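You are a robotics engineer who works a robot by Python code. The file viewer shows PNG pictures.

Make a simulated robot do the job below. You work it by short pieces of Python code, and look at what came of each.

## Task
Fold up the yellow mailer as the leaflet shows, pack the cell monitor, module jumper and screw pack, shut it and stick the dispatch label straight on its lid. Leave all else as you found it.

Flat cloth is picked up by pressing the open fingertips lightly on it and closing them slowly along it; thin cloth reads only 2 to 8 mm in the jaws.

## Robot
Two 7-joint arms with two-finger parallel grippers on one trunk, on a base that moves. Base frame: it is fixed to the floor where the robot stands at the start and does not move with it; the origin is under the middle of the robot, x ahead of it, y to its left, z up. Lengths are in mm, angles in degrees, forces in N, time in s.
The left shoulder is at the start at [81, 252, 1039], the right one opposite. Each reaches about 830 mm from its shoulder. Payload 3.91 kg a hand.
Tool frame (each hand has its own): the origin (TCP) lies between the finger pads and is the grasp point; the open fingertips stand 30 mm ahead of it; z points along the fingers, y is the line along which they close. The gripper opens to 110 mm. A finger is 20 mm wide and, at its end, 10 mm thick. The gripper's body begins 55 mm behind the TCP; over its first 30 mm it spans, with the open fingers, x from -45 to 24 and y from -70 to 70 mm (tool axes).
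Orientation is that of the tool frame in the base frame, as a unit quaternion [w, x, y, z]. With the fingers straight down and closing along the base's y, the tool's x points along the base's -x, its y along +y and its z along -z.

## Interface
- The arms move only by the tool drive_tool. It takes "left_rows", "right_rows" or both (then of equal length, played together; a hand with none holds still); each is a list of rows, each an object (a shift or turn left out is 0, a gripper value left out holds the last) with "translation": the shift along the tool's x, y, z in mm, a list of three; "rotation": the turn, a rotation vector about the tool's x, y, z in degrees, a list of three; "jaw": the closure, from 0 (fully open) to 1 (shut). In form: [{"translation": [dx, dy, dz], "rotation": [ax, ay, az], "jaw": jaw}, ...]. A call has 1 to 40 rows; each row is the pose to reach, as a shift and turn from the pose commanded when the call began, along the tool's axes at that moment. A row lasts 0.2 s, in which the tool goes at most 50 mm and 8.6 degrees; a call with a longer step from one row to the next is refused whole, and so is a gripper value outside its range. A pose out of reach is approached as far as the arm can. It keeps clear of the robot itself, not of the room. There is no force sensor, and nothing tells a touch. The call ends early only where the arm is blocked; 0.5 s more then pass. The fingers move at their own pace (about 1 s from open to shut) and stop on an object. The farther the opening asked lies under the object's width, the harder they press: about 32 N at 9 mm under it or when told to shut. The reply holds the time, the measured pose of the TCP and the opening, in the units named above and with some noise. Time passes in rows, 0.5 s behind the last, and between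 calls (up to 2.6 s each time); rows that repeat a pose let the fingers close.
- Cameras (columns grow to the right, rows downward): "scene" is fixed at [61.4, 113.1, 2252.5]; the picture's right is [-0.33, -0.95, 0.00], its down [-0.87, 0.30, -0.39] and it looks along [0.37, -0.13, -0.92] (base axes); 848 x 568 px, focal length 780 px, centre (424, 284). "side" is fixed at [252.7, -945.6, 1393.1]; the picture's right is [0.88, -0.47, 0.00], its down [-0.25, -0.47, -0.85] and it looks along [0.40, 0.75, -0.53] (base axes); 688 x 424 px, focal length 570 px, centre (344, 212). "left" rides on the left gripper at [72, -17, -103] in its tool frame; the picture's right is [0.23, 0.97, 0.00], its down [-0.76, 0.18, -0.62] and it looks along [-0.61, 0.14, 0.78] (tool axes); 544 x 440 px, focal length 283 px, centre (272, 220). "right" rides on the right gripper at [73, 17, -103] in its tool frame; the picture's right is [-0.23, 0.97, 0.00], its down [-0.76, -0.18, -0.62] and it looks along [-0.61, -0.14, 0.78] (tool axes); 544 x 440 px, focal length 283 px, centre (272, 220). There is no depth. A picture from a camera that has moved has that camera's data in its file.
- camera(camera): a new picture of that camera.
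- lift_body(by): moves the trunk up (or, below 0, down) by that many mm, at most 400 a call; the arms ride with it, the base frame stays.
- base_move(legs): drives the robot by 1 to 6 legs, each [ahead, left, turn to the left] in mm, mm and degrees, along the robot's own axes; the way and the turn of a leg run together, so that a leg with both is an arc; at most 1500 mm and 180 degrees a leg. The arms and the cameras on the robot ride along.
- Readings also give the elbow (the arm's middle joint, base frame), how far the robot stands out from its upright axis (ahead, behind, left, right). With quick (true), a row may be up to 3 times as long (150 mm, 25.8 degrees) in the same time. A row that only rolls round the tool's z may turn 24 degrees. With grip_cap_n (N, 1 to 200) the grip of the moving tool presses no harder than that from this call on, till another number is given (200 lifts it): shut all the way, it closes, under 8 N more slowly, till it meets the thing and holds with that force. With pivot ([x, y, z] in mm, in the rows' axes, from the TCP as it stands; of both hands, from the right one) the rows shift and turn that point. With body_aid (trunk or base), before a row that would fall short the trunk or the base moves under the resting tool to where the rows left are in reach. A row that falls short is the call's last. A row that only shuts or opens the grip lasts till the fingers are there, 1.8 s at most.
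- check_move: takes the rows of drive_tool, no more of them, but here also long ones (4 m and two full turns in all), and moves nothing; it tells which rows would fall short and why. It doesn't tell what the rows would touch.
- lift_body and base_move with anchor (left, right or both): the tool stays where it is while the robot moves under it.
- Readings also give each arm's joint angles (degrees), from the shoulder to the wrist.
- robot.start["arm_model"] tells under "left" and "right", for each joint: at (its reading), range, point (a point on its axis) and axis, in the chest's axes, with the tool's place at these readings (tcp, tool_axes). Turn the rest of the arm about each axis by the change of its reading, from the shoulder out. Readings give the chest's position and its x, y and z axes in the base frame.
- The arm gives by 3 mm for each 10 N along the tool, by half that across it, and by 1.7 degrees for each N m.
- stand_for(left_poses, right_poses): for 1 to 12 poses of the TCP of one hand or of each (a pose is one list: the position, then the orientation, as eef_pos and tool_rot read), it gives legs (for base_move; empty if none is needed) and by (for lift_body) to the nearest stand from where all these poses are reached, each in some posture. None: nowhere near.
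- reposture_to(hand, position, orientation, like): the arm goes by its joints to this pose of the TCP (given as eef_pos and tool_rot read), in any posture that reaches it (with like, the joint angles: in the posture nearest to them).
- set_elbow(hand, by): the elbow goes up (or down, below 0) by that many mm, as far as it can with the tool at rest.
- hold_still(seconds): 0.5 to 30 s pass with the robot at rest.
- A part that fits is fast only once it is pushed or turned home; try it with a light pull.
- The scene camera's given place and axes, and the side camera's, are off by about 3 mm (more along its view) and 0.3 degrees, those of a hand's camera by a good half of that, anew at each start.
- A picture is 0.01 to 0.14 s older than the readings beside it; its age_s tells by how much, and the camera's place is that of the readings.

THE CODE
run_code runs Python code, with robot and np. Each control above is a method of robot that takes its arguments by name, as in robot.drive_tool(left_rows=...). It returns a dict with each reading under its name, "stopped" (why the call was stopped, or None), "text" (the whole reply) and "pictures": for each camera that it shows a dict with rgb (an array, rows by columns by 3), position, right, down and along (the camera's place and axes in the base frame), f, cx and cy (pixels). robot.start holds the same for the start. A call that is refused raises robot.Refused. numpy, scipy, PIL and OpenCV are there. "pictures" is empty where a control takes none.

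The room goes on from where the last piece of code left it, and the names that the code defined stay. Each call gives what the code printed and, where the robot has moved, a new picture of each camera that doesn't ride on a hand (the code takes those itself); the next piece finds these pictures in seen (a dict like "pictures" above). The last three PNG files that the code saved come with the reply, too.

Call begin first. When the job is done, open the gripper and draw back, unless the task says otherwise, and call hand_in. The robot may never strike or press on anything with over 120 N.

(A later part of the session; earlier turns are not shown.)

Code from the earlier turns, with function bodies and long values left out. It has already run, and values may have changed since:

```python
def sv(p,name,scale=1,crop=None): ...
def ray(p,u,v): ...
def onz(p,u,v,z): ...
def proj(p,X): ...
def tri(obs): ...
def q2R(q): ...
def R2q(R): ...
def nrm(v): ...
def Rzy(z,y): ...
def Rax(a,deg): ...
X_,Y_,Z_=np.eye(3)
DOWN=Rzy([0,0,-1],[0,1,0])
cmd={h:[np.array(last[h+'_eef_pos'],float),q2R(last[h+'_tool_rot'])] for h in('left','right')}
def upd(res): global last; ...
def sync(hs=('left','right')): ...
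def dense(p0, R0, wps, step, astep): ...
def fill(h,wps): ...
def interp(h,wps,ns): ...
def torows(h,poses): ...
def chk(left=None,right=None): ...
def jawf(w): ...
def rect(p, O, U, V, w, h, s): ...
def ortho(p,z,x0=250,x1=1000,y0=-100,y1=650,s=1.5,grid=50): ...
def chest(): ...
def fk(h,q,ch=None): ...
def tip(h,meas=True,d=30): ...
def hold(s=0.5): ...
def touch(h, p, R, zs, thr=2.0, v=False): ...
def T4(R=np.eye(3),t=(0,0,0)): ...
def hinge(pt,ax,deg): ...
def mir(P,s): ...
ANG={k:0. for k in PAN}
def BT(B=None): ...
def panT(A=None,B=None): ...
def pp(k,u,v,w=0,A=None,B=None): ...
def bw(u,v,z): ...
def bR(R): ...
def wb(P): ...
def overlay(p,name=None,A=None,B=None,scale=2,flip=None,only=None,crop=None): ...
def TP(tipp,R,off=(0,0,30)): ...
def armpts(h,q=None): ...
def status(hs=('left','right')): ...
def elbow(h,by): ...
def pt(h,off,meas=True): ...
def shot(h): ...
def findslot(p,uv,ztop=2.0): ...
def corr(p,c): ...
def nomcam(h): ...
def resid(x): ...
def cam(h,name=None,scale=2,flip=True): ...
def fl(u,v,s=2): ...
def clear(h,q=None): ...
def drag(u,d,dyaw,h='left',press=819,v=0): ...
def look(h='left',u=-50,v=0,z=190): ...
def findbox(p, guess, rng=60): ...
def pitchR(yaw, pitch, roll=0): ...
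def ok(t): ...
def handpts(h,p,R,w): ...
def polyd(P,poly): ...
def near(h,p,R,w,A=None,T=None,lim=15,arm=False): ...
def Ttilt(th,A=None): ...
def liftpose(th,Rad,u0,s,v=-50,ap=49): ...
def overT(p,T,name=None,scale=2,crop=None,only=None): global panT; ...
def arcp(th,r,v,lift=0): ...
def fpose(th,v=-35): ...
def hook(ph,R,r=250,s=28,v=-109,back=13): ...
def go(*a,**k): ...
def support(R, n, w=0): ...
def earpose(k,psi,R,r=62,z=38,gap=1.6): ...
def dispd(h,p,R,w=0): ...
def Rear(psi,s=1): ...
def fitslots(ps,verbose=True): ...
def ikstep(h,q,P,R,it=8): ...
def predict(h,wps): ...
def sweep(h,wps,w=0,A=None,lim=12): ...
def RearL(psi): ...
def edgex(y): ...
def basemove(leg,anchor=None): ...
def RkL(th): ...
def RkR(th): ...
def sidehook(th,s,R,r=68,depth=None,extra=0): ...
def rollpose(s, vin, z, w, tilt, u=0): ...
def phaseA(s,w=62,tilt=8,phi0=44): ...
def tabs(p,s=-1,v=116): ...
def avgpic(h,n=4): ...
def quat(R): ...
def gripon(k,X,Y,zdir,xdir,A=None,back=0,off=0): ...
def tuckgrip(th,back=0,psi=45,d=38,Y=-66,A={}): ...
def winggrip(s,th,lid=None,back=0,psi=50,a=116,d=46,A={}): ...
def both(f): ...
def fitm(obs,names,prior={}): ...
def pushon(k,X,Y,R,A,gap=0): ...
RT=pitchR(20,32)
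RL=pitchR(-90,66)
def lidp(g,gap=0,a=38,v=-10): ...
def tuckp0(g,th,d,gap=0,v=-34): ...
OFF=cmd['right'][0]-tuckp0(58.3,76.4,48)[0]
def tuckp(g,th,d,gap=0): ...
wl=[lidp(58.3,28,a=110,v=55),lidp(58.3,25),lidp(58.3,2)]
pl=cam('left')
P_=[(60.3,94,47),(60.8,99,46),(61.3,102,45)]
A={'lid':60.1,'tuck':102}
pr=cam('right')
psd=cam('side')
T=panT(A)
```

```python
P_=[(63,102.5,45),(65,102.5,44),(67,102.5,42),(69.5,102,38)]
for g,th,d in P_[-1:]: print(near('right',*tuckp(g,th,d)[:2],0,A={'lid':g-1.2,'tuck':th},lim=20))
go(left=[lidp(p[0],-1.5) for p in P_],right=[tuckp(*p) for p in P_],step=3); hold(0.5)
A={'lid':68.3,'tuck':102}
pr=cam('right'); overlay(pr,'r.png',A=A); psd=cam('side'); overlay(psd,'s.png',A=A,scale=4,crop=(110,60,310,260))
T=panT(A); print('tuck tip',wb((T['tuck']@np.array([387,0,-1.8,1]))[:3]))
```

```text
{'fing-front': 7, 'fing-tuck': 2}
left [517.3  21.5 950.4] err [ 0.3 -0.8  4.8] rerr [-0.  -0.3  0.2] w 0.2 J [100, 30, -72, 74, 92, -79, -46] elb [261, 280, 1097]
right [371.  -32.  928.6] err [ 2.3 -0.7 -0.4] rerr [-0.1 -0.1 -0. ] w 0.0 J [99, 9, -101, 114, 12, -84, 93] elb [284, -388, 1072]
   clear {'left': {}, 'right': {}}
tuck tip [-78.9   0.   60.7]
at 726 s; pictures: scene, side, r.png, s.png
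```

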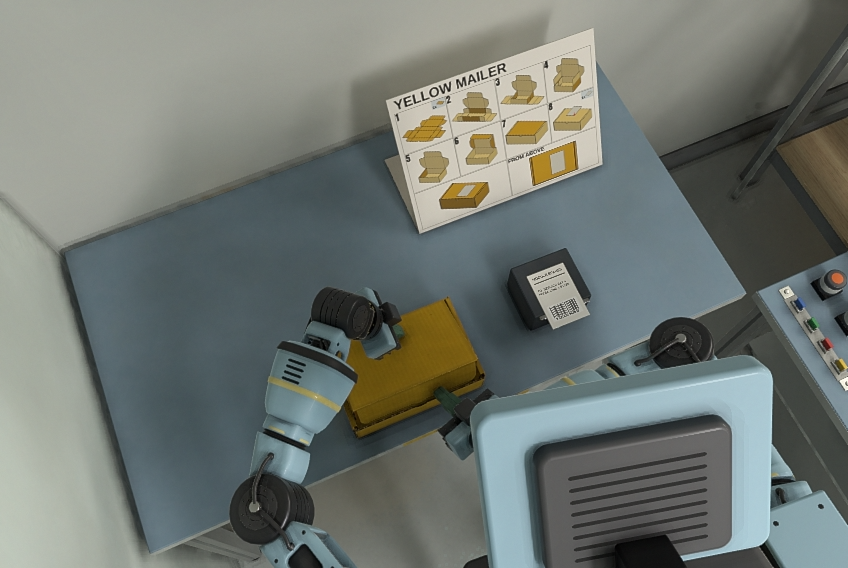

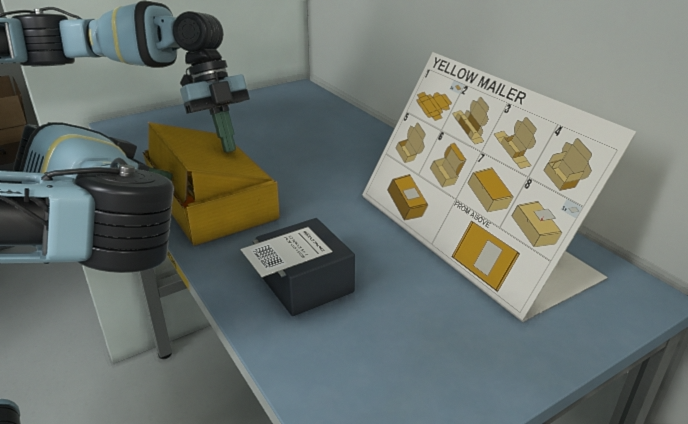

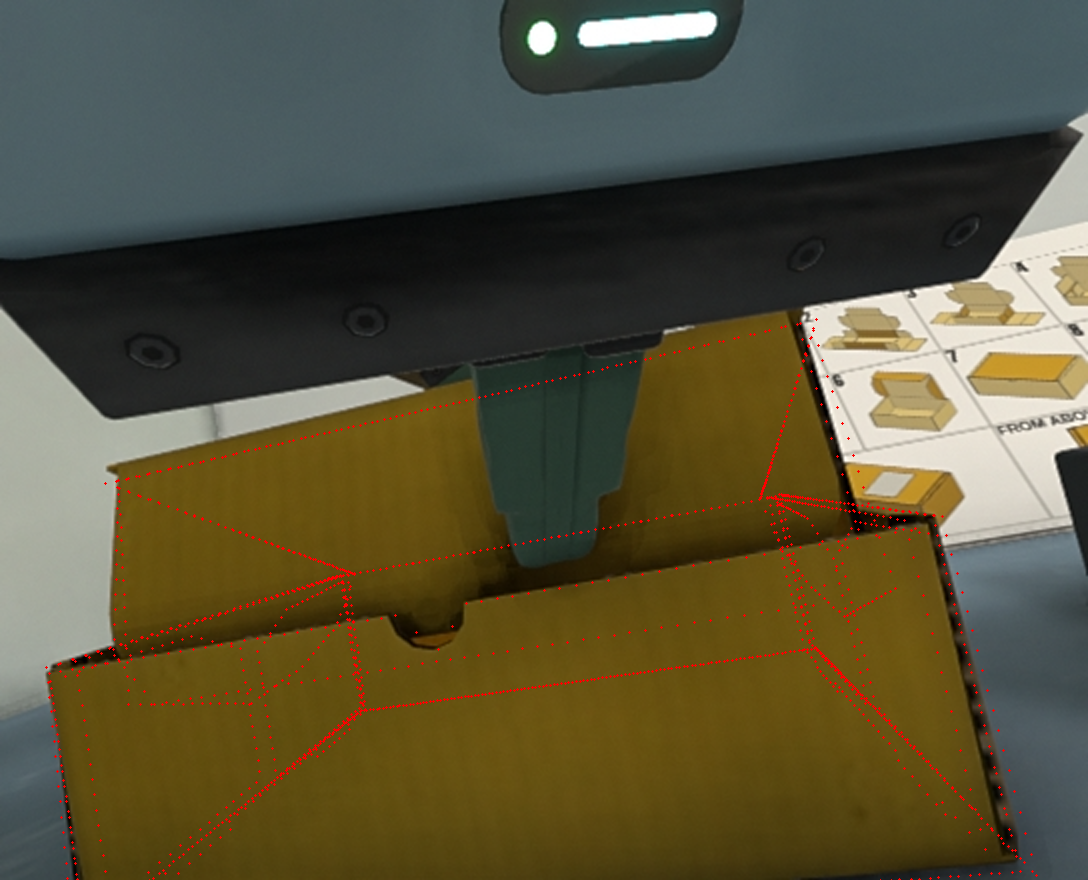

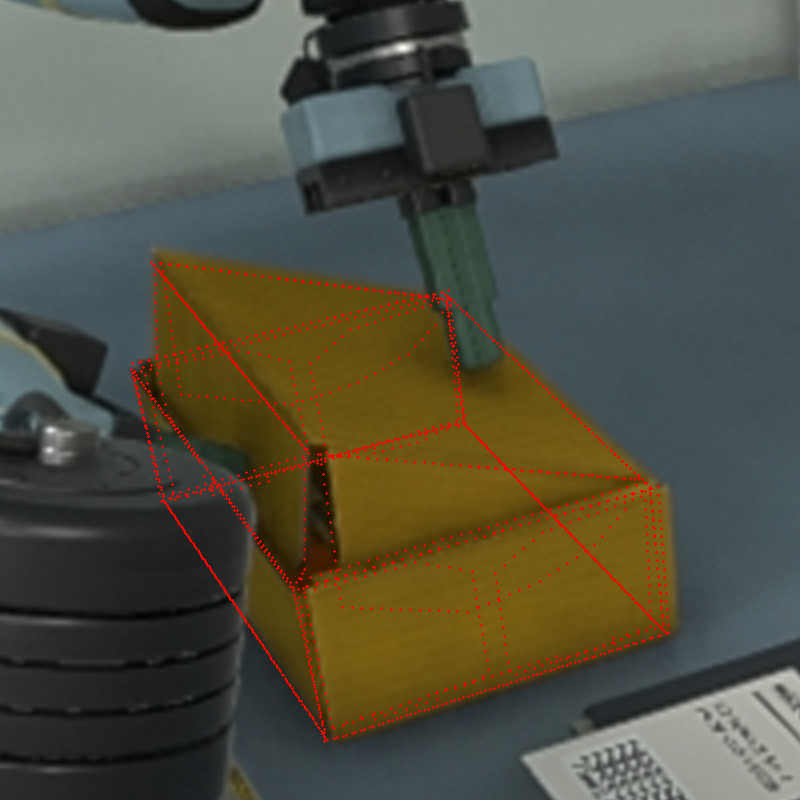

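```python
P0,R0=cmd['right'][0].copy(),cmd['right'][1].copy()
go(left=[lidp(71,-2.0),lidp(73,-2.5),lidp(75,-2.5)],right=[(P0+[-3,0,-1],R0,None),(P0+[-8,0,1],R0,None),(P0+[-20,0,8],R0,None)],step=3); hold(0.5)
A={'lid':72,'tuck':97}
pr=cam('right'); overlay(pr,'r.png',A=A); psd=cam('side'); overlay(psd,'s.png',A=A,scale=4,crop=(110,60,310,260))
```

```text
left [513.5  21.1 943.9] err [-1.3 -1.   3.3] rerr [ 0.1 -0.2  0.2] w 0.2 J [99, 30, -72, 74, 91, -78, -45] elb [256, 281, 1095]
right [350.7 -31.7 938. ] err [ 2.  -0.4  1. ] rerr [-0.2 -0.1 -0.4] w 0.0 J [99, 8, -101, 117, 12, -88, 94] elb [282, -383, 1072]
   clear {'left': {}, 'right': {}}
at 728 s; pictures: scene, side, r.png, s.png
```

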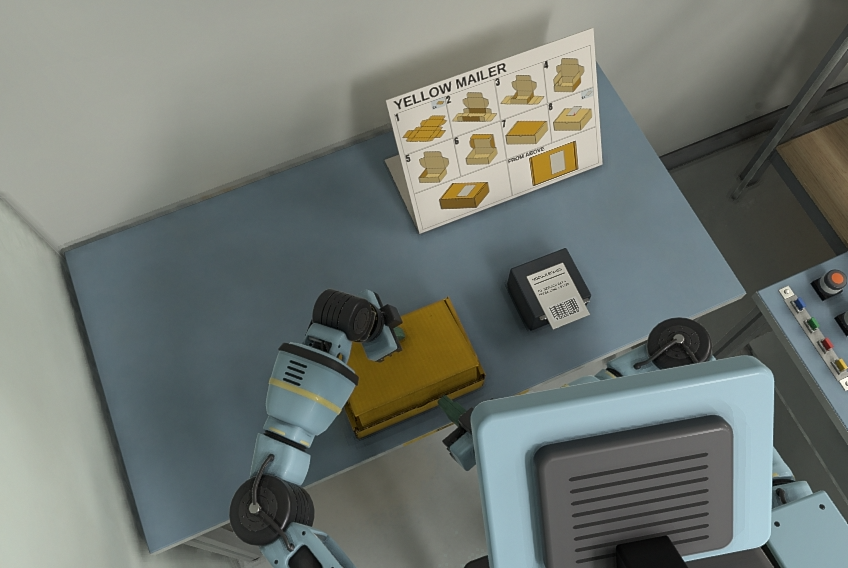

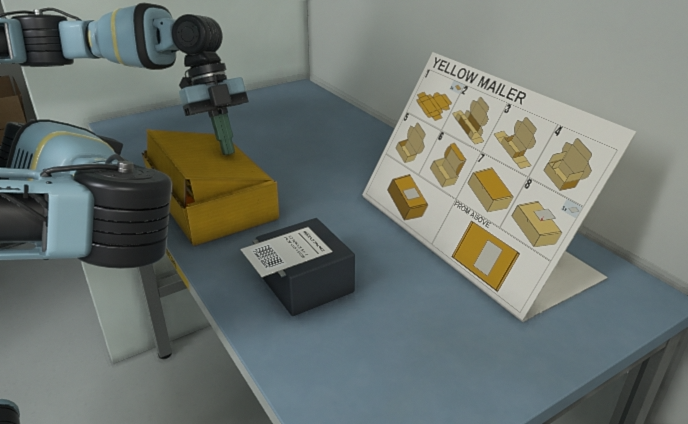

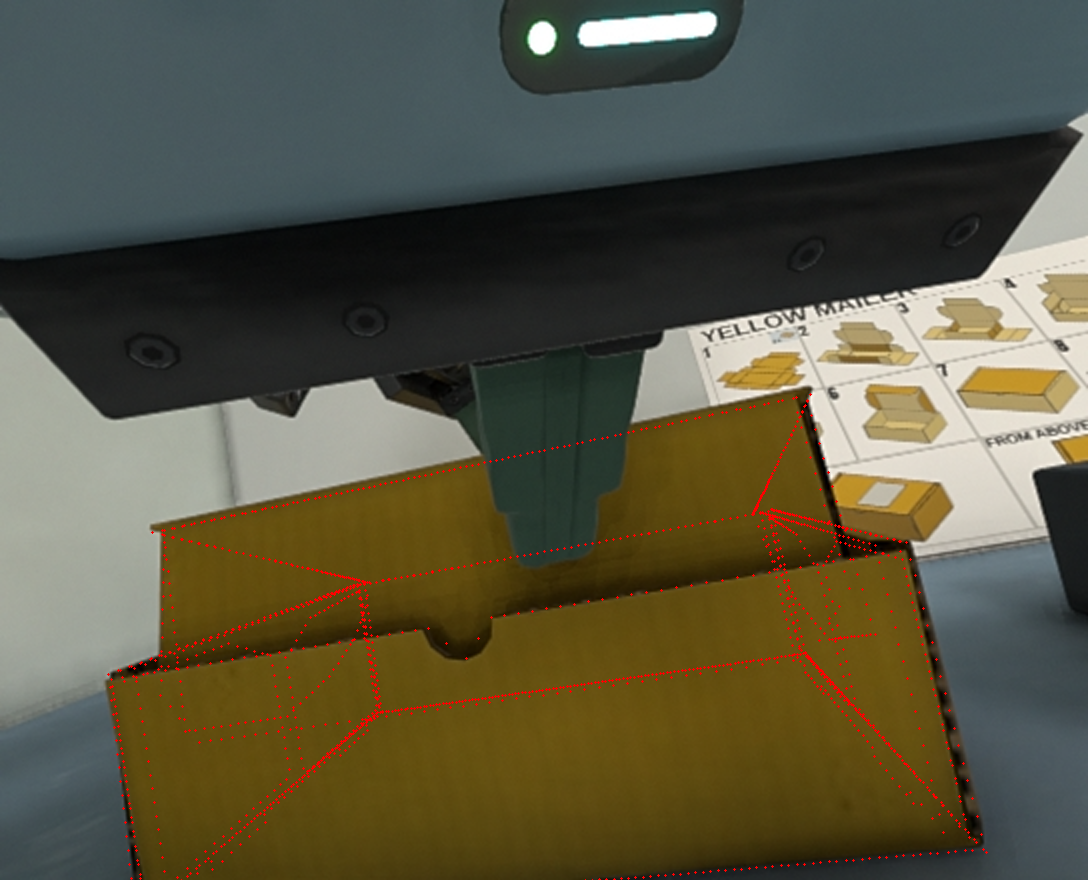

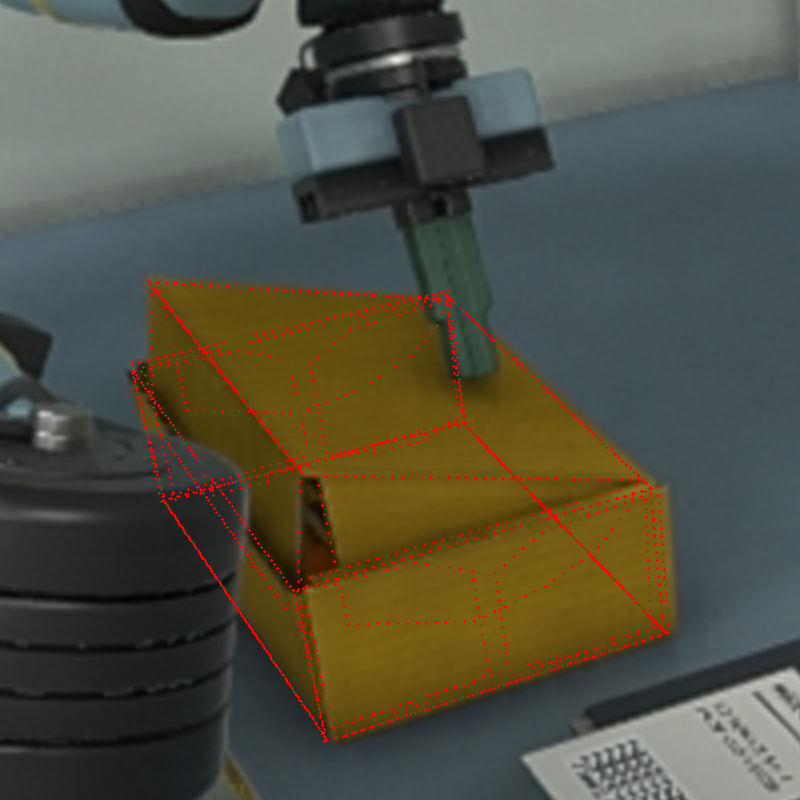

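```python
ANG.update(lid=72,tuck=97)
RT2=pitchR(30,58)
def lidr(g,gap=0,a=135,v=-40): return pushon('lid',158+a,v,RT2,{'lid':g-(ANG['back']-90)},gap)
wr=[(TP(bw(-115,-40,150),RT),RT,1.0),lidr(73,30),lidr(73,3)]
print(sweep('right',wr,0,lim=25),predict('right',wr+[lidr(90)]),chk(right=wr+[lidr(90)]))
go(right=wr[:2],step=20); go(right=wr[2:]+[lidr(76),lidr(78)],step=5)
go(left=[lidp(78,30)],step=10)
go(right=[lidr(g) for g in(81,84,87,89,90.5)],step=4); hold(0.5)
print(wb(tip('right')))
A={'lid':89,'tuck':88}
pr=cam('right'); overlay(pr,'r.png',A=A); psd=cam('side'); overlay(psd,'s.png',A=A,scale=4,crop=(110,60,310,260)); pl=cam('left','l.png')
```

```text
{'fing-tuck': 11, 'fing-lid': 4} ({}, [104, 11, -93, 100, 52, -71, 62], array([ 291., -398., 1110.])) every row is in reach
right [ 425.3  -35.  1000.5] err [ 2.8 -0.6 -0.7] rerr [ 0.   0.2 -0.1] w 0.0 J [109, 10, -86, 98, 60, -75, 56] elb [295, -392, 1142]
   clear {'right': {}}
right [411.8 -35.6 959.9] err [ 2.  -0.4 -0.6] rerr [-0.2 -0.2 -0.2] w 0.0 J [106, 11, -89, 100, 55, -73, 59] elb [292, -399, 1125]
   clear {'right': {}}
left [518.   21.4 970.8] err [-2.7 -1.1  0.7] rerr [0.3 0.  0.2] w 0.2 J [101, 29, -71, 73, 92, -82, -45] elb [263, 277, 1108]
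   clear {'left': {}}
right [408.4 -35.4 929.5] err [3.4 0.2 0.3] rerr [-0.2 -0.2 -0.2] w 0.0 J [103, 11, -91, 100, 51, -72, 60] elb [290, -396, 1103]
   clear {'right': {}}
[-52.1 -40.3  83.6]
at 737 s; pictures: scene, side, r.png, s.png, l.png
```

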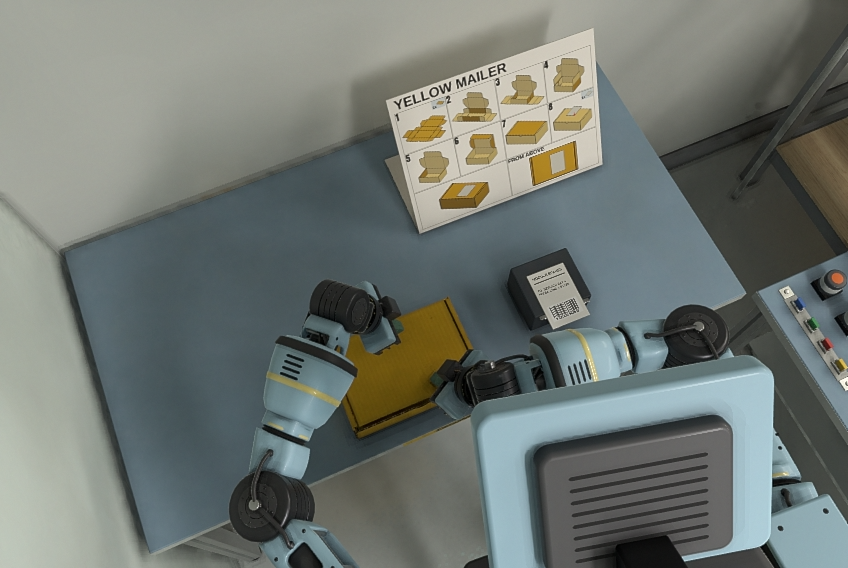

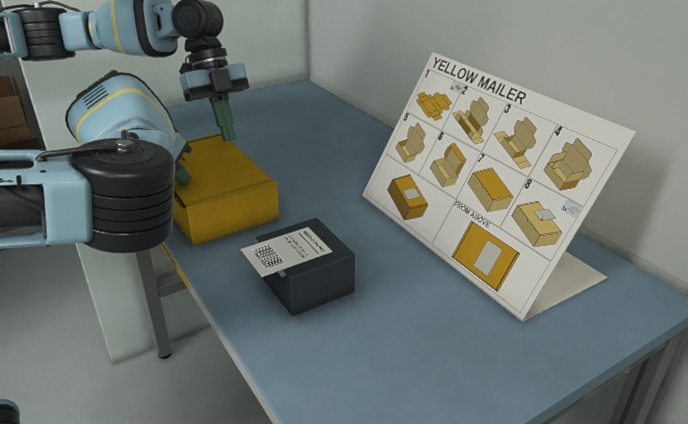

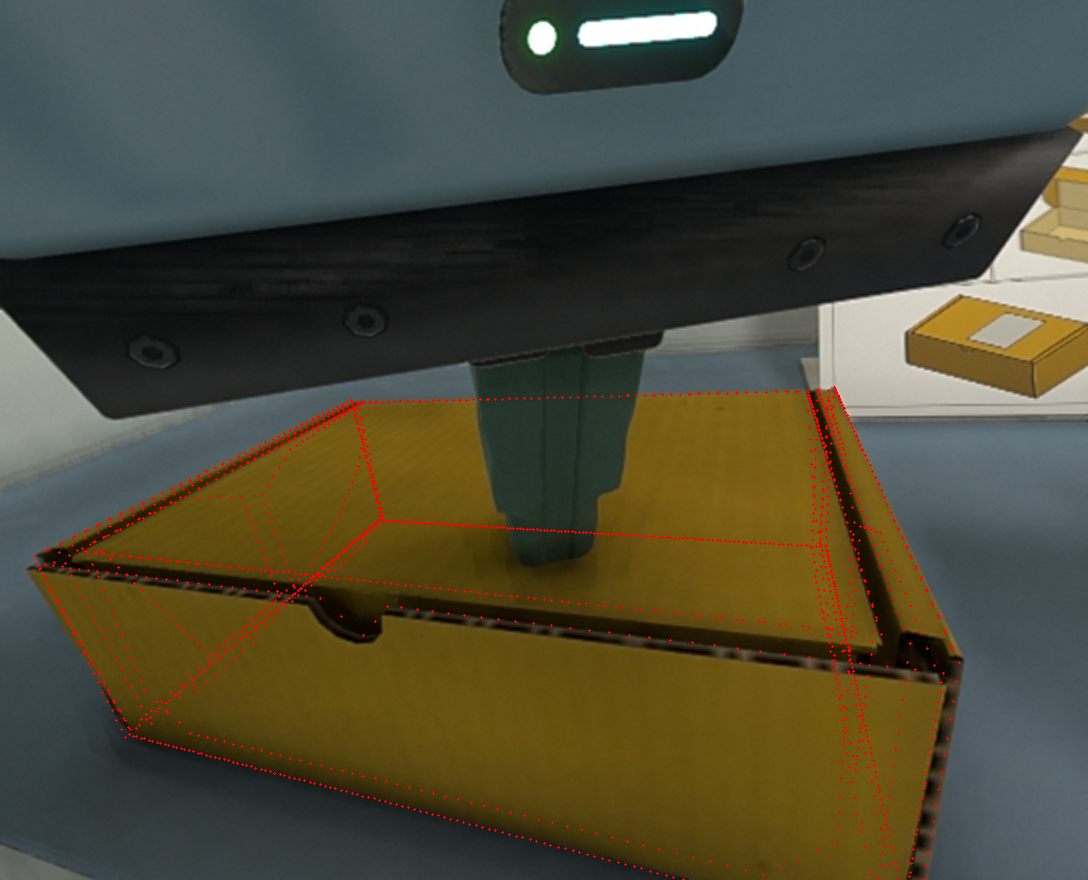

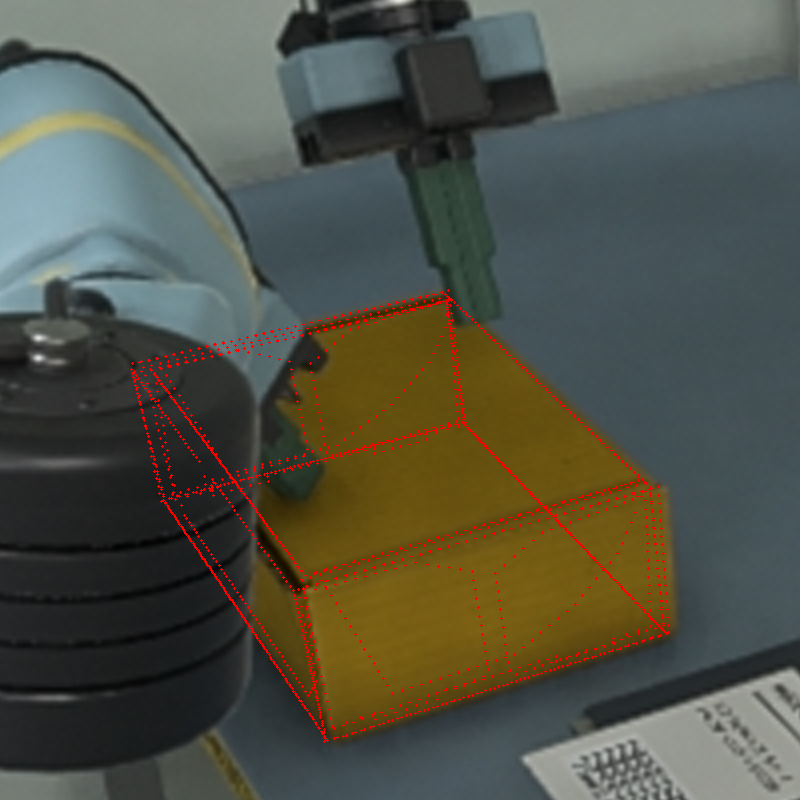

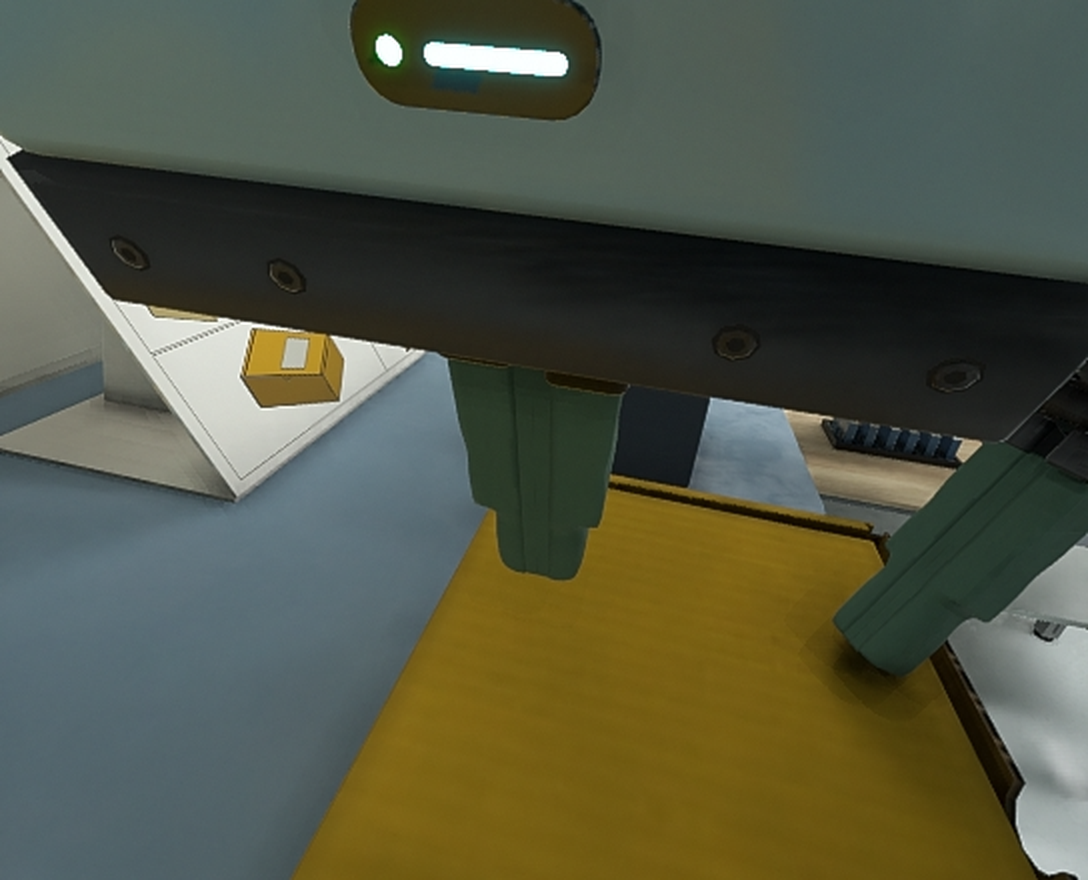

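```python
for g in (92,93.5):
    go(right=[lidr(g)],step=3); hold(0.5); print(g,wb(tip('right')))
hold(3)
pr=cam('right','r0.png')
go(right=[lidr(88,0),lidr(88,25)],step=5); hold(2)
A={'lid':89,'tuck':88}
pr=cam('right'); overlay(pr,'r.png',A=A,only=['lid','front','sideR','spR']); psd=cam('side'); overlay(psd,'s.png',A=A,scale=4,crop=(110,60,310,260),only=['lid'])
```

```text
right [406.3 -36.5 925.9] err [ 1.4 -0.9  0.3] rerr [-0.1 -0.2 -0.2] w 0.0 J [103, 11, -91, 100, 51, -72, 60] elb [289, -401, 1101]
   clear {'right': {}}
92 [-54.1 -41.1  80.4]
right [406.2 -36.6 925.7] err [ 1.3 -1.   3.7] rerr [ 0.  -0.4 -0.3] w 0.0 J [102, 11, -91, 100, 50, -71, 61] elb [289, -401, 1101]
   clear {'right': {}}
93.5 [-54.2 -41.2  80.4]
right [408.7 -37.3 958.9] err [ 2.5 -1.8 -1.6] rerr [-0.2  0.  -0.2] w 0.0 J [106, 11, -89, 101, 55, -74, 60] elb [292, -400, 1121]
   clear {'right': {}}
at 746 s; pictures: scene, side, r0.png, r.png, s.png
```

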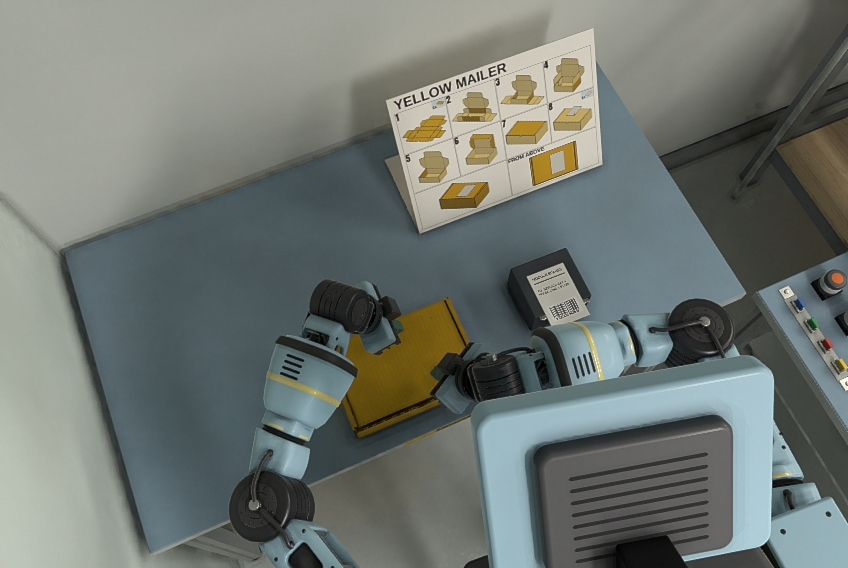

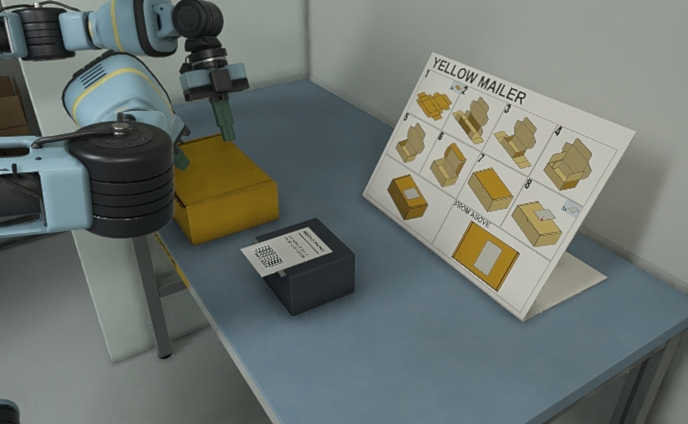

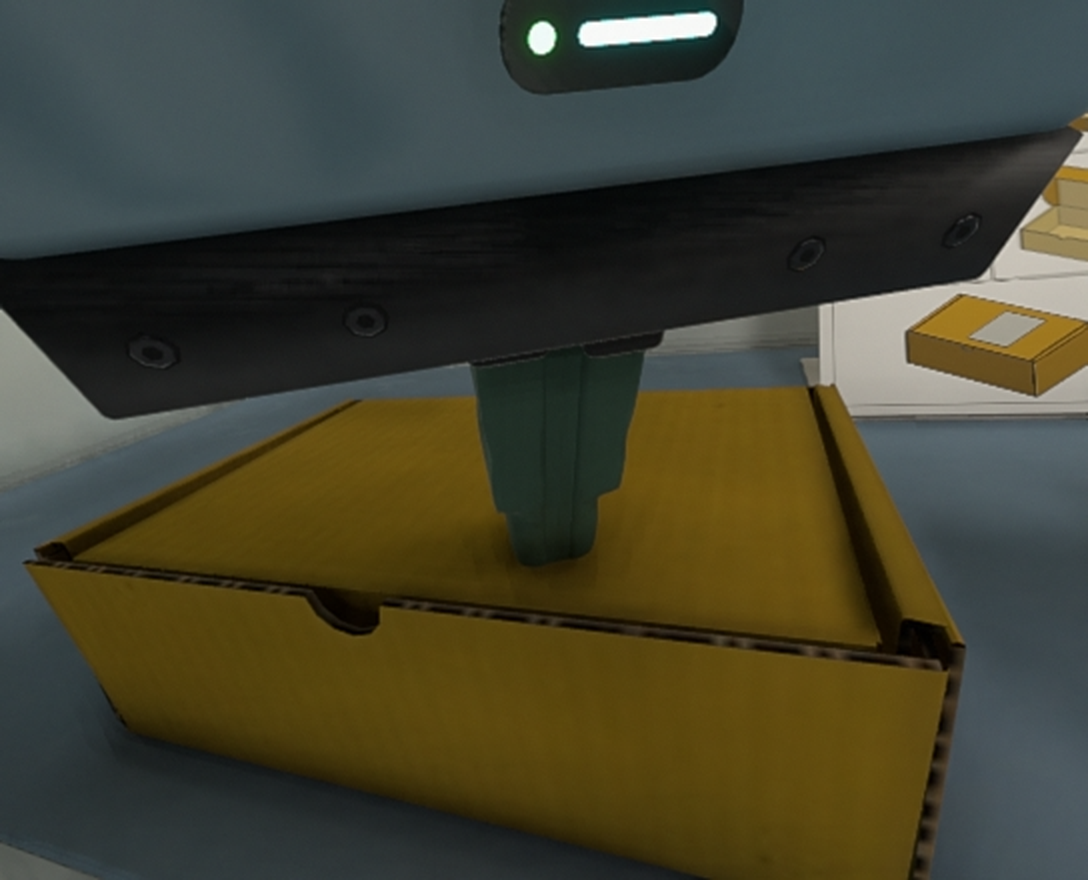

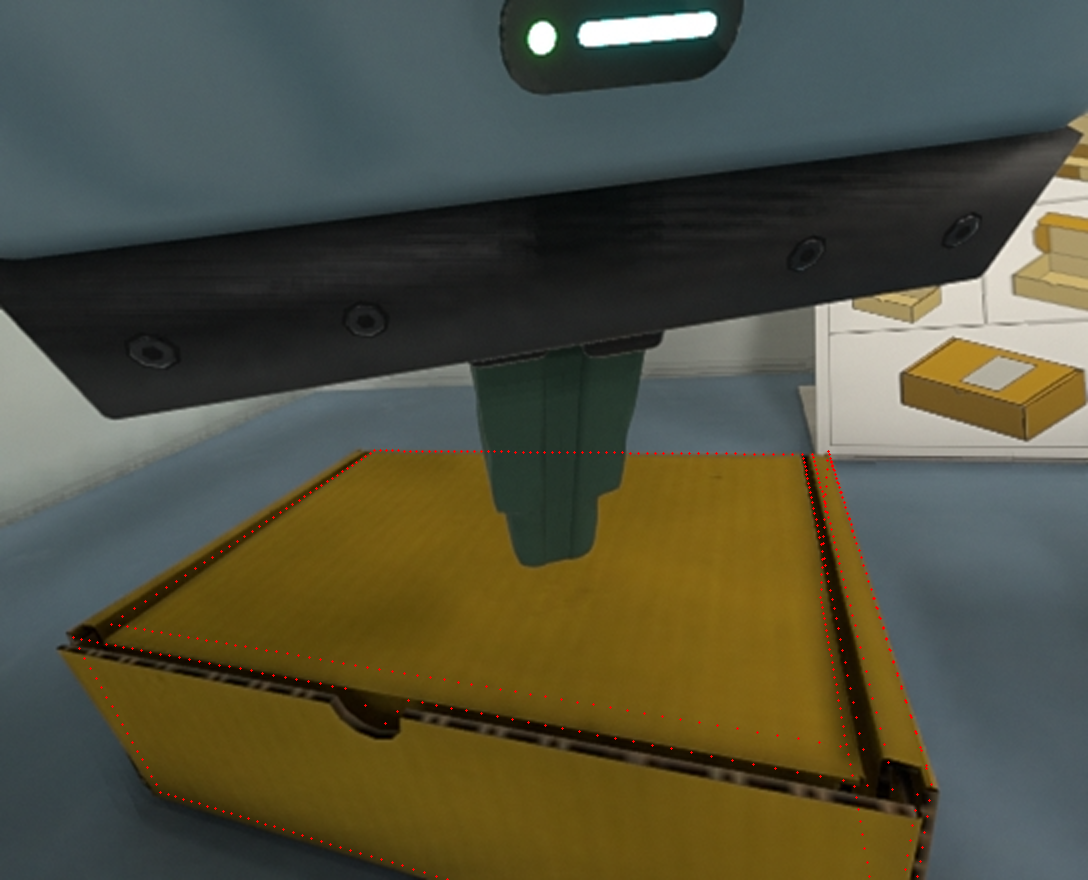

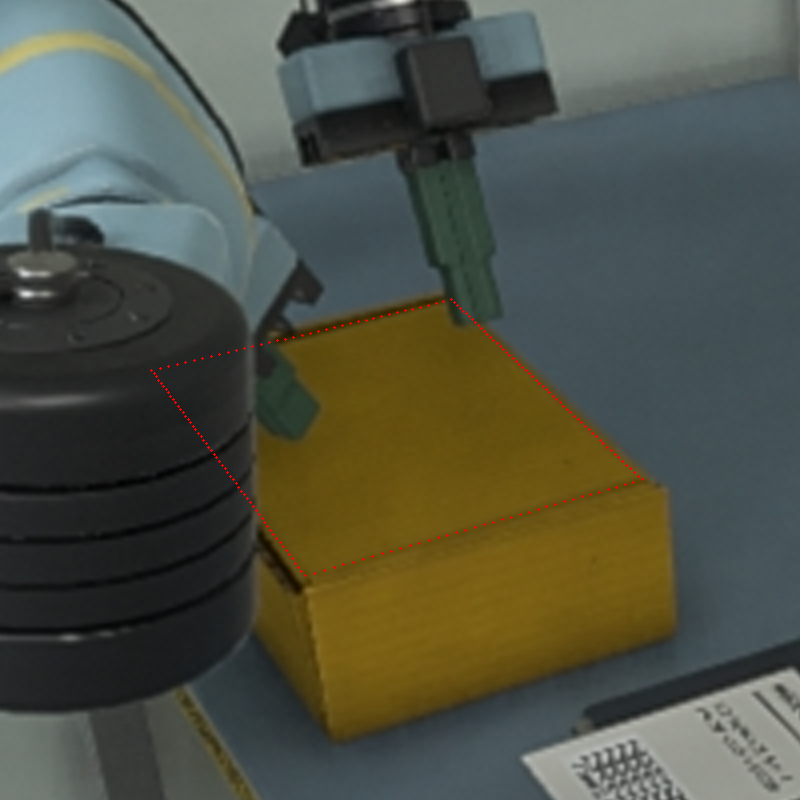

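```python
ANG.update(lid=91,tuck=86,front=86)
Rl=pitchR(-90,66)
wl=[(TP(bw(0,130,170),Rl),Rl,jawf(100))]
print(predict('left',wl))
Ra=Rax(Y_,-25)@DOWN; Rb=Rax(Y_,-45)@DOWN
wr=[(TP(bw(-50,-100,160),RT2),RT2,jawf(100)),(TP([490,-300,965],Ra),Ra,jawf(100))]
print(predict('right',wr),chk(right=wr))
go(left=wl,right=wr[:1]); go(right=wr[1:])
pL1=avgpic('right'); sv(np.ascontiguousarray(pL1['rgb'][::-1,::-1]),'a.png',2)
wr=[(TP([690,-420,990],Rb),Rb,jawf(100))]
print(predict('right',wr),chk(right=wr))
```

```text
({}, [101, 51, -66, 88, 100, -88, -50], array([ 192.,  382., 1125.]))
({}, [109, 41, -85, 105, 65, -82, 64], array([ 233., -561., 1148.])) every row is in reach
left [ 460.   157.9 1021. ] err [-1.3 -0.9  3.6] rerr [ 0.4 -0.1 -0.3] w 99.6 J [102, 51, -68, 89, 100, -88, -49] elb [192, 381, 1129]
right [ 415.   -96.9 1006.4] err [ 0.4 -1.8  1. ] rerr [-0.5 -0.1 -0.1] w 99.8 J [110, 21, -85, 108, 62, -76, 56] elb [286, -453, 1147]
   clear {'left': {}, 'right': {}}
right [ 477.4 -302.3  992.7] err [ 0.1 -2.3  0.5] rerr [-0.2  0.2 -0.7] w 99.8 J [110, 41, -84, 105, 65, -83, 65] elb [232, -559, 1143]
   clear {'right': {}}
({}, [108, 36, -82, 65, 59, -53, 36], array([ 249., -537., 1138.])) every row is in reach
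at 749 s; pictures: scene, side, a.png
```

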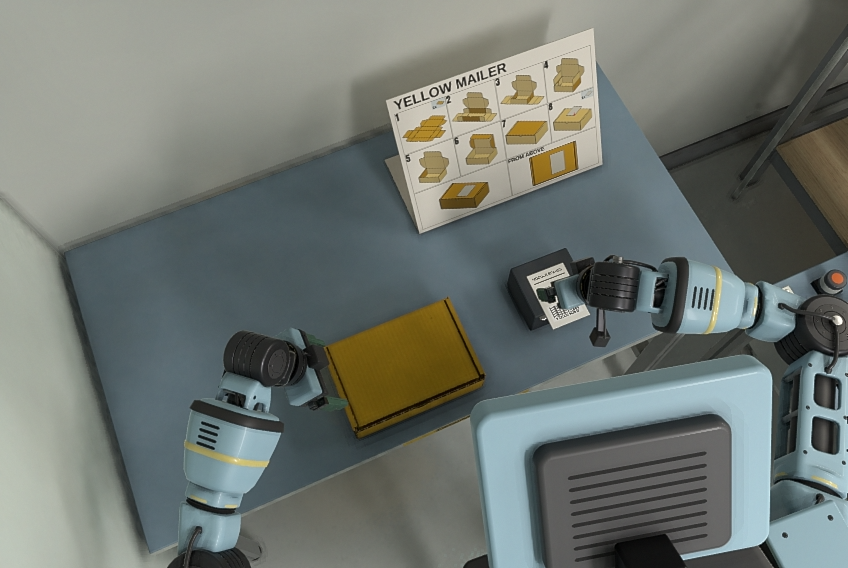

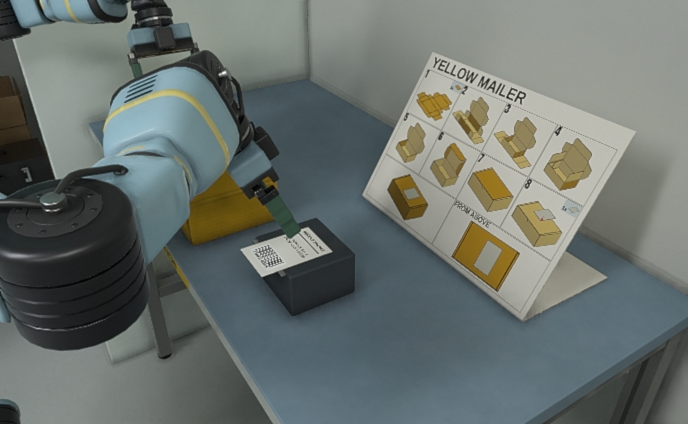

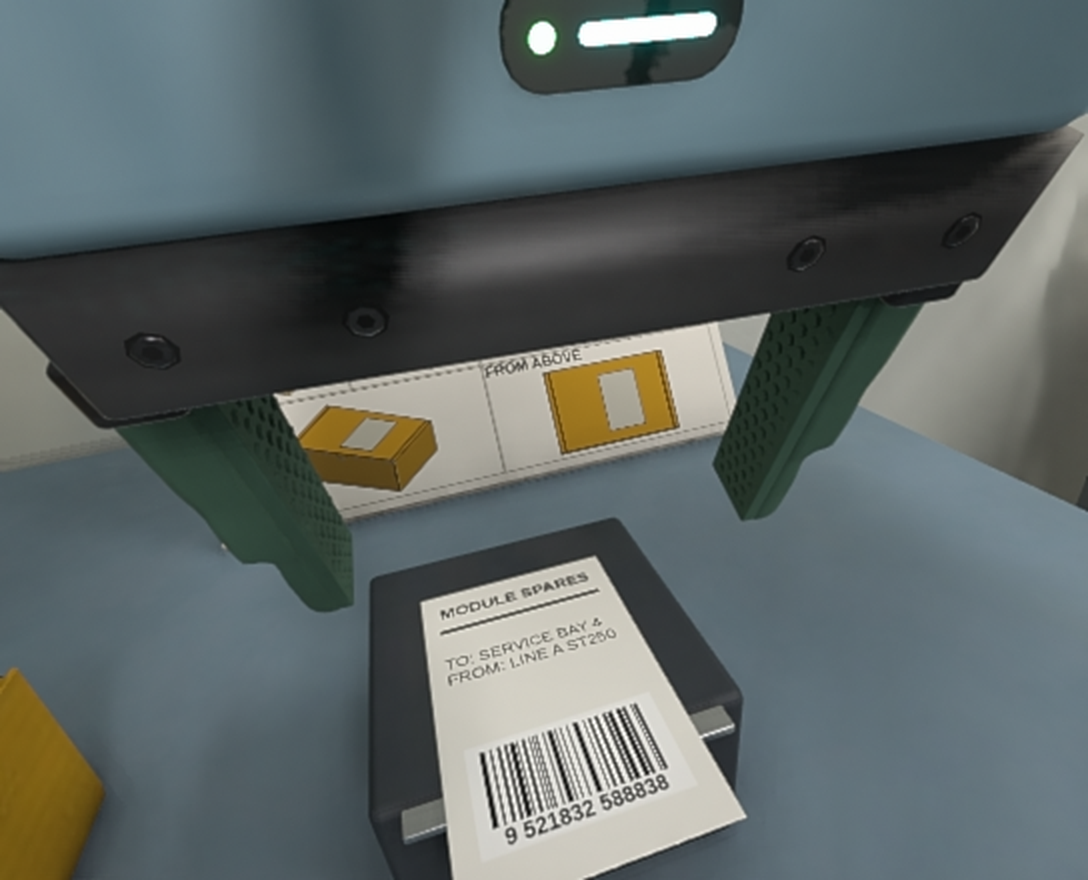

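```python
go(right=wr); pF=avgpic('right'); sv(np.ascontiguousarray(pF['rgb'][::-1,::-1]),'f.png',2)
Rc=Rax(Y_,-50)@DOWN
wr=[(TP([500,-330,970],Rb),Rb,jawf(100)),(TP([445,-290,935],Rc),Rc,jawf(100))]
print(predict('right',wr),chk(right=wr))
go(right=wr); pL2=avgpic('right'); sv(np.ascontiguousarray(pL2['rgb'][::-1,::-1]),'b.png',2)
Re=pitchR(75,55)
wr=[(TP([480,-330,945],Re),Re,jawf(100))]
print(predict('right',wr),chk(right=wr))
go(right=wr); pL3=avgpic('right'); sv(np.ascontiguousarray(pL3['rgb'][::-1,::-1]),'c.png',2)
```

```text
right [ 667.6 -421.9 1010.6] err [-1.2 -1.9 -0.6] rerr [-0.4  0.3 -0.3] w 99.8 J [107, 36, -81, 64, 59, -54, 35] elb [249, -536, 1135]
   clear {'right': {}}
({}, [97, 47, -88, 128, 24, -82, 85], array([ 199., -589., 1093.])) every row is in reach
right [ 421.8 -289.8  956.1] err [-0.2  0.2  1.8] rerr [-0.4 -0.1 -0.6] w 99.8 J [97, 47, -89, 128, 24, -83, 86] elb [202, -587, 1096]
   clear {'right': {}}
({}, [112, 52, -95, 88, 116, -60, -52], array([ 191., -609., 1158.])) every row is in reach
right [ 477.7 -348.   969.9] err [ 1.  -1.1  0.3] rerr [-0.3  0.2 -0.5] w 99.8 J [110, 52, -91, 88, 113, -62, -50] elb [192, -609, 1148]
   clear {'right': {}}
at 756 s; pictures: scene, side, f.png, b.png, c.png
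```

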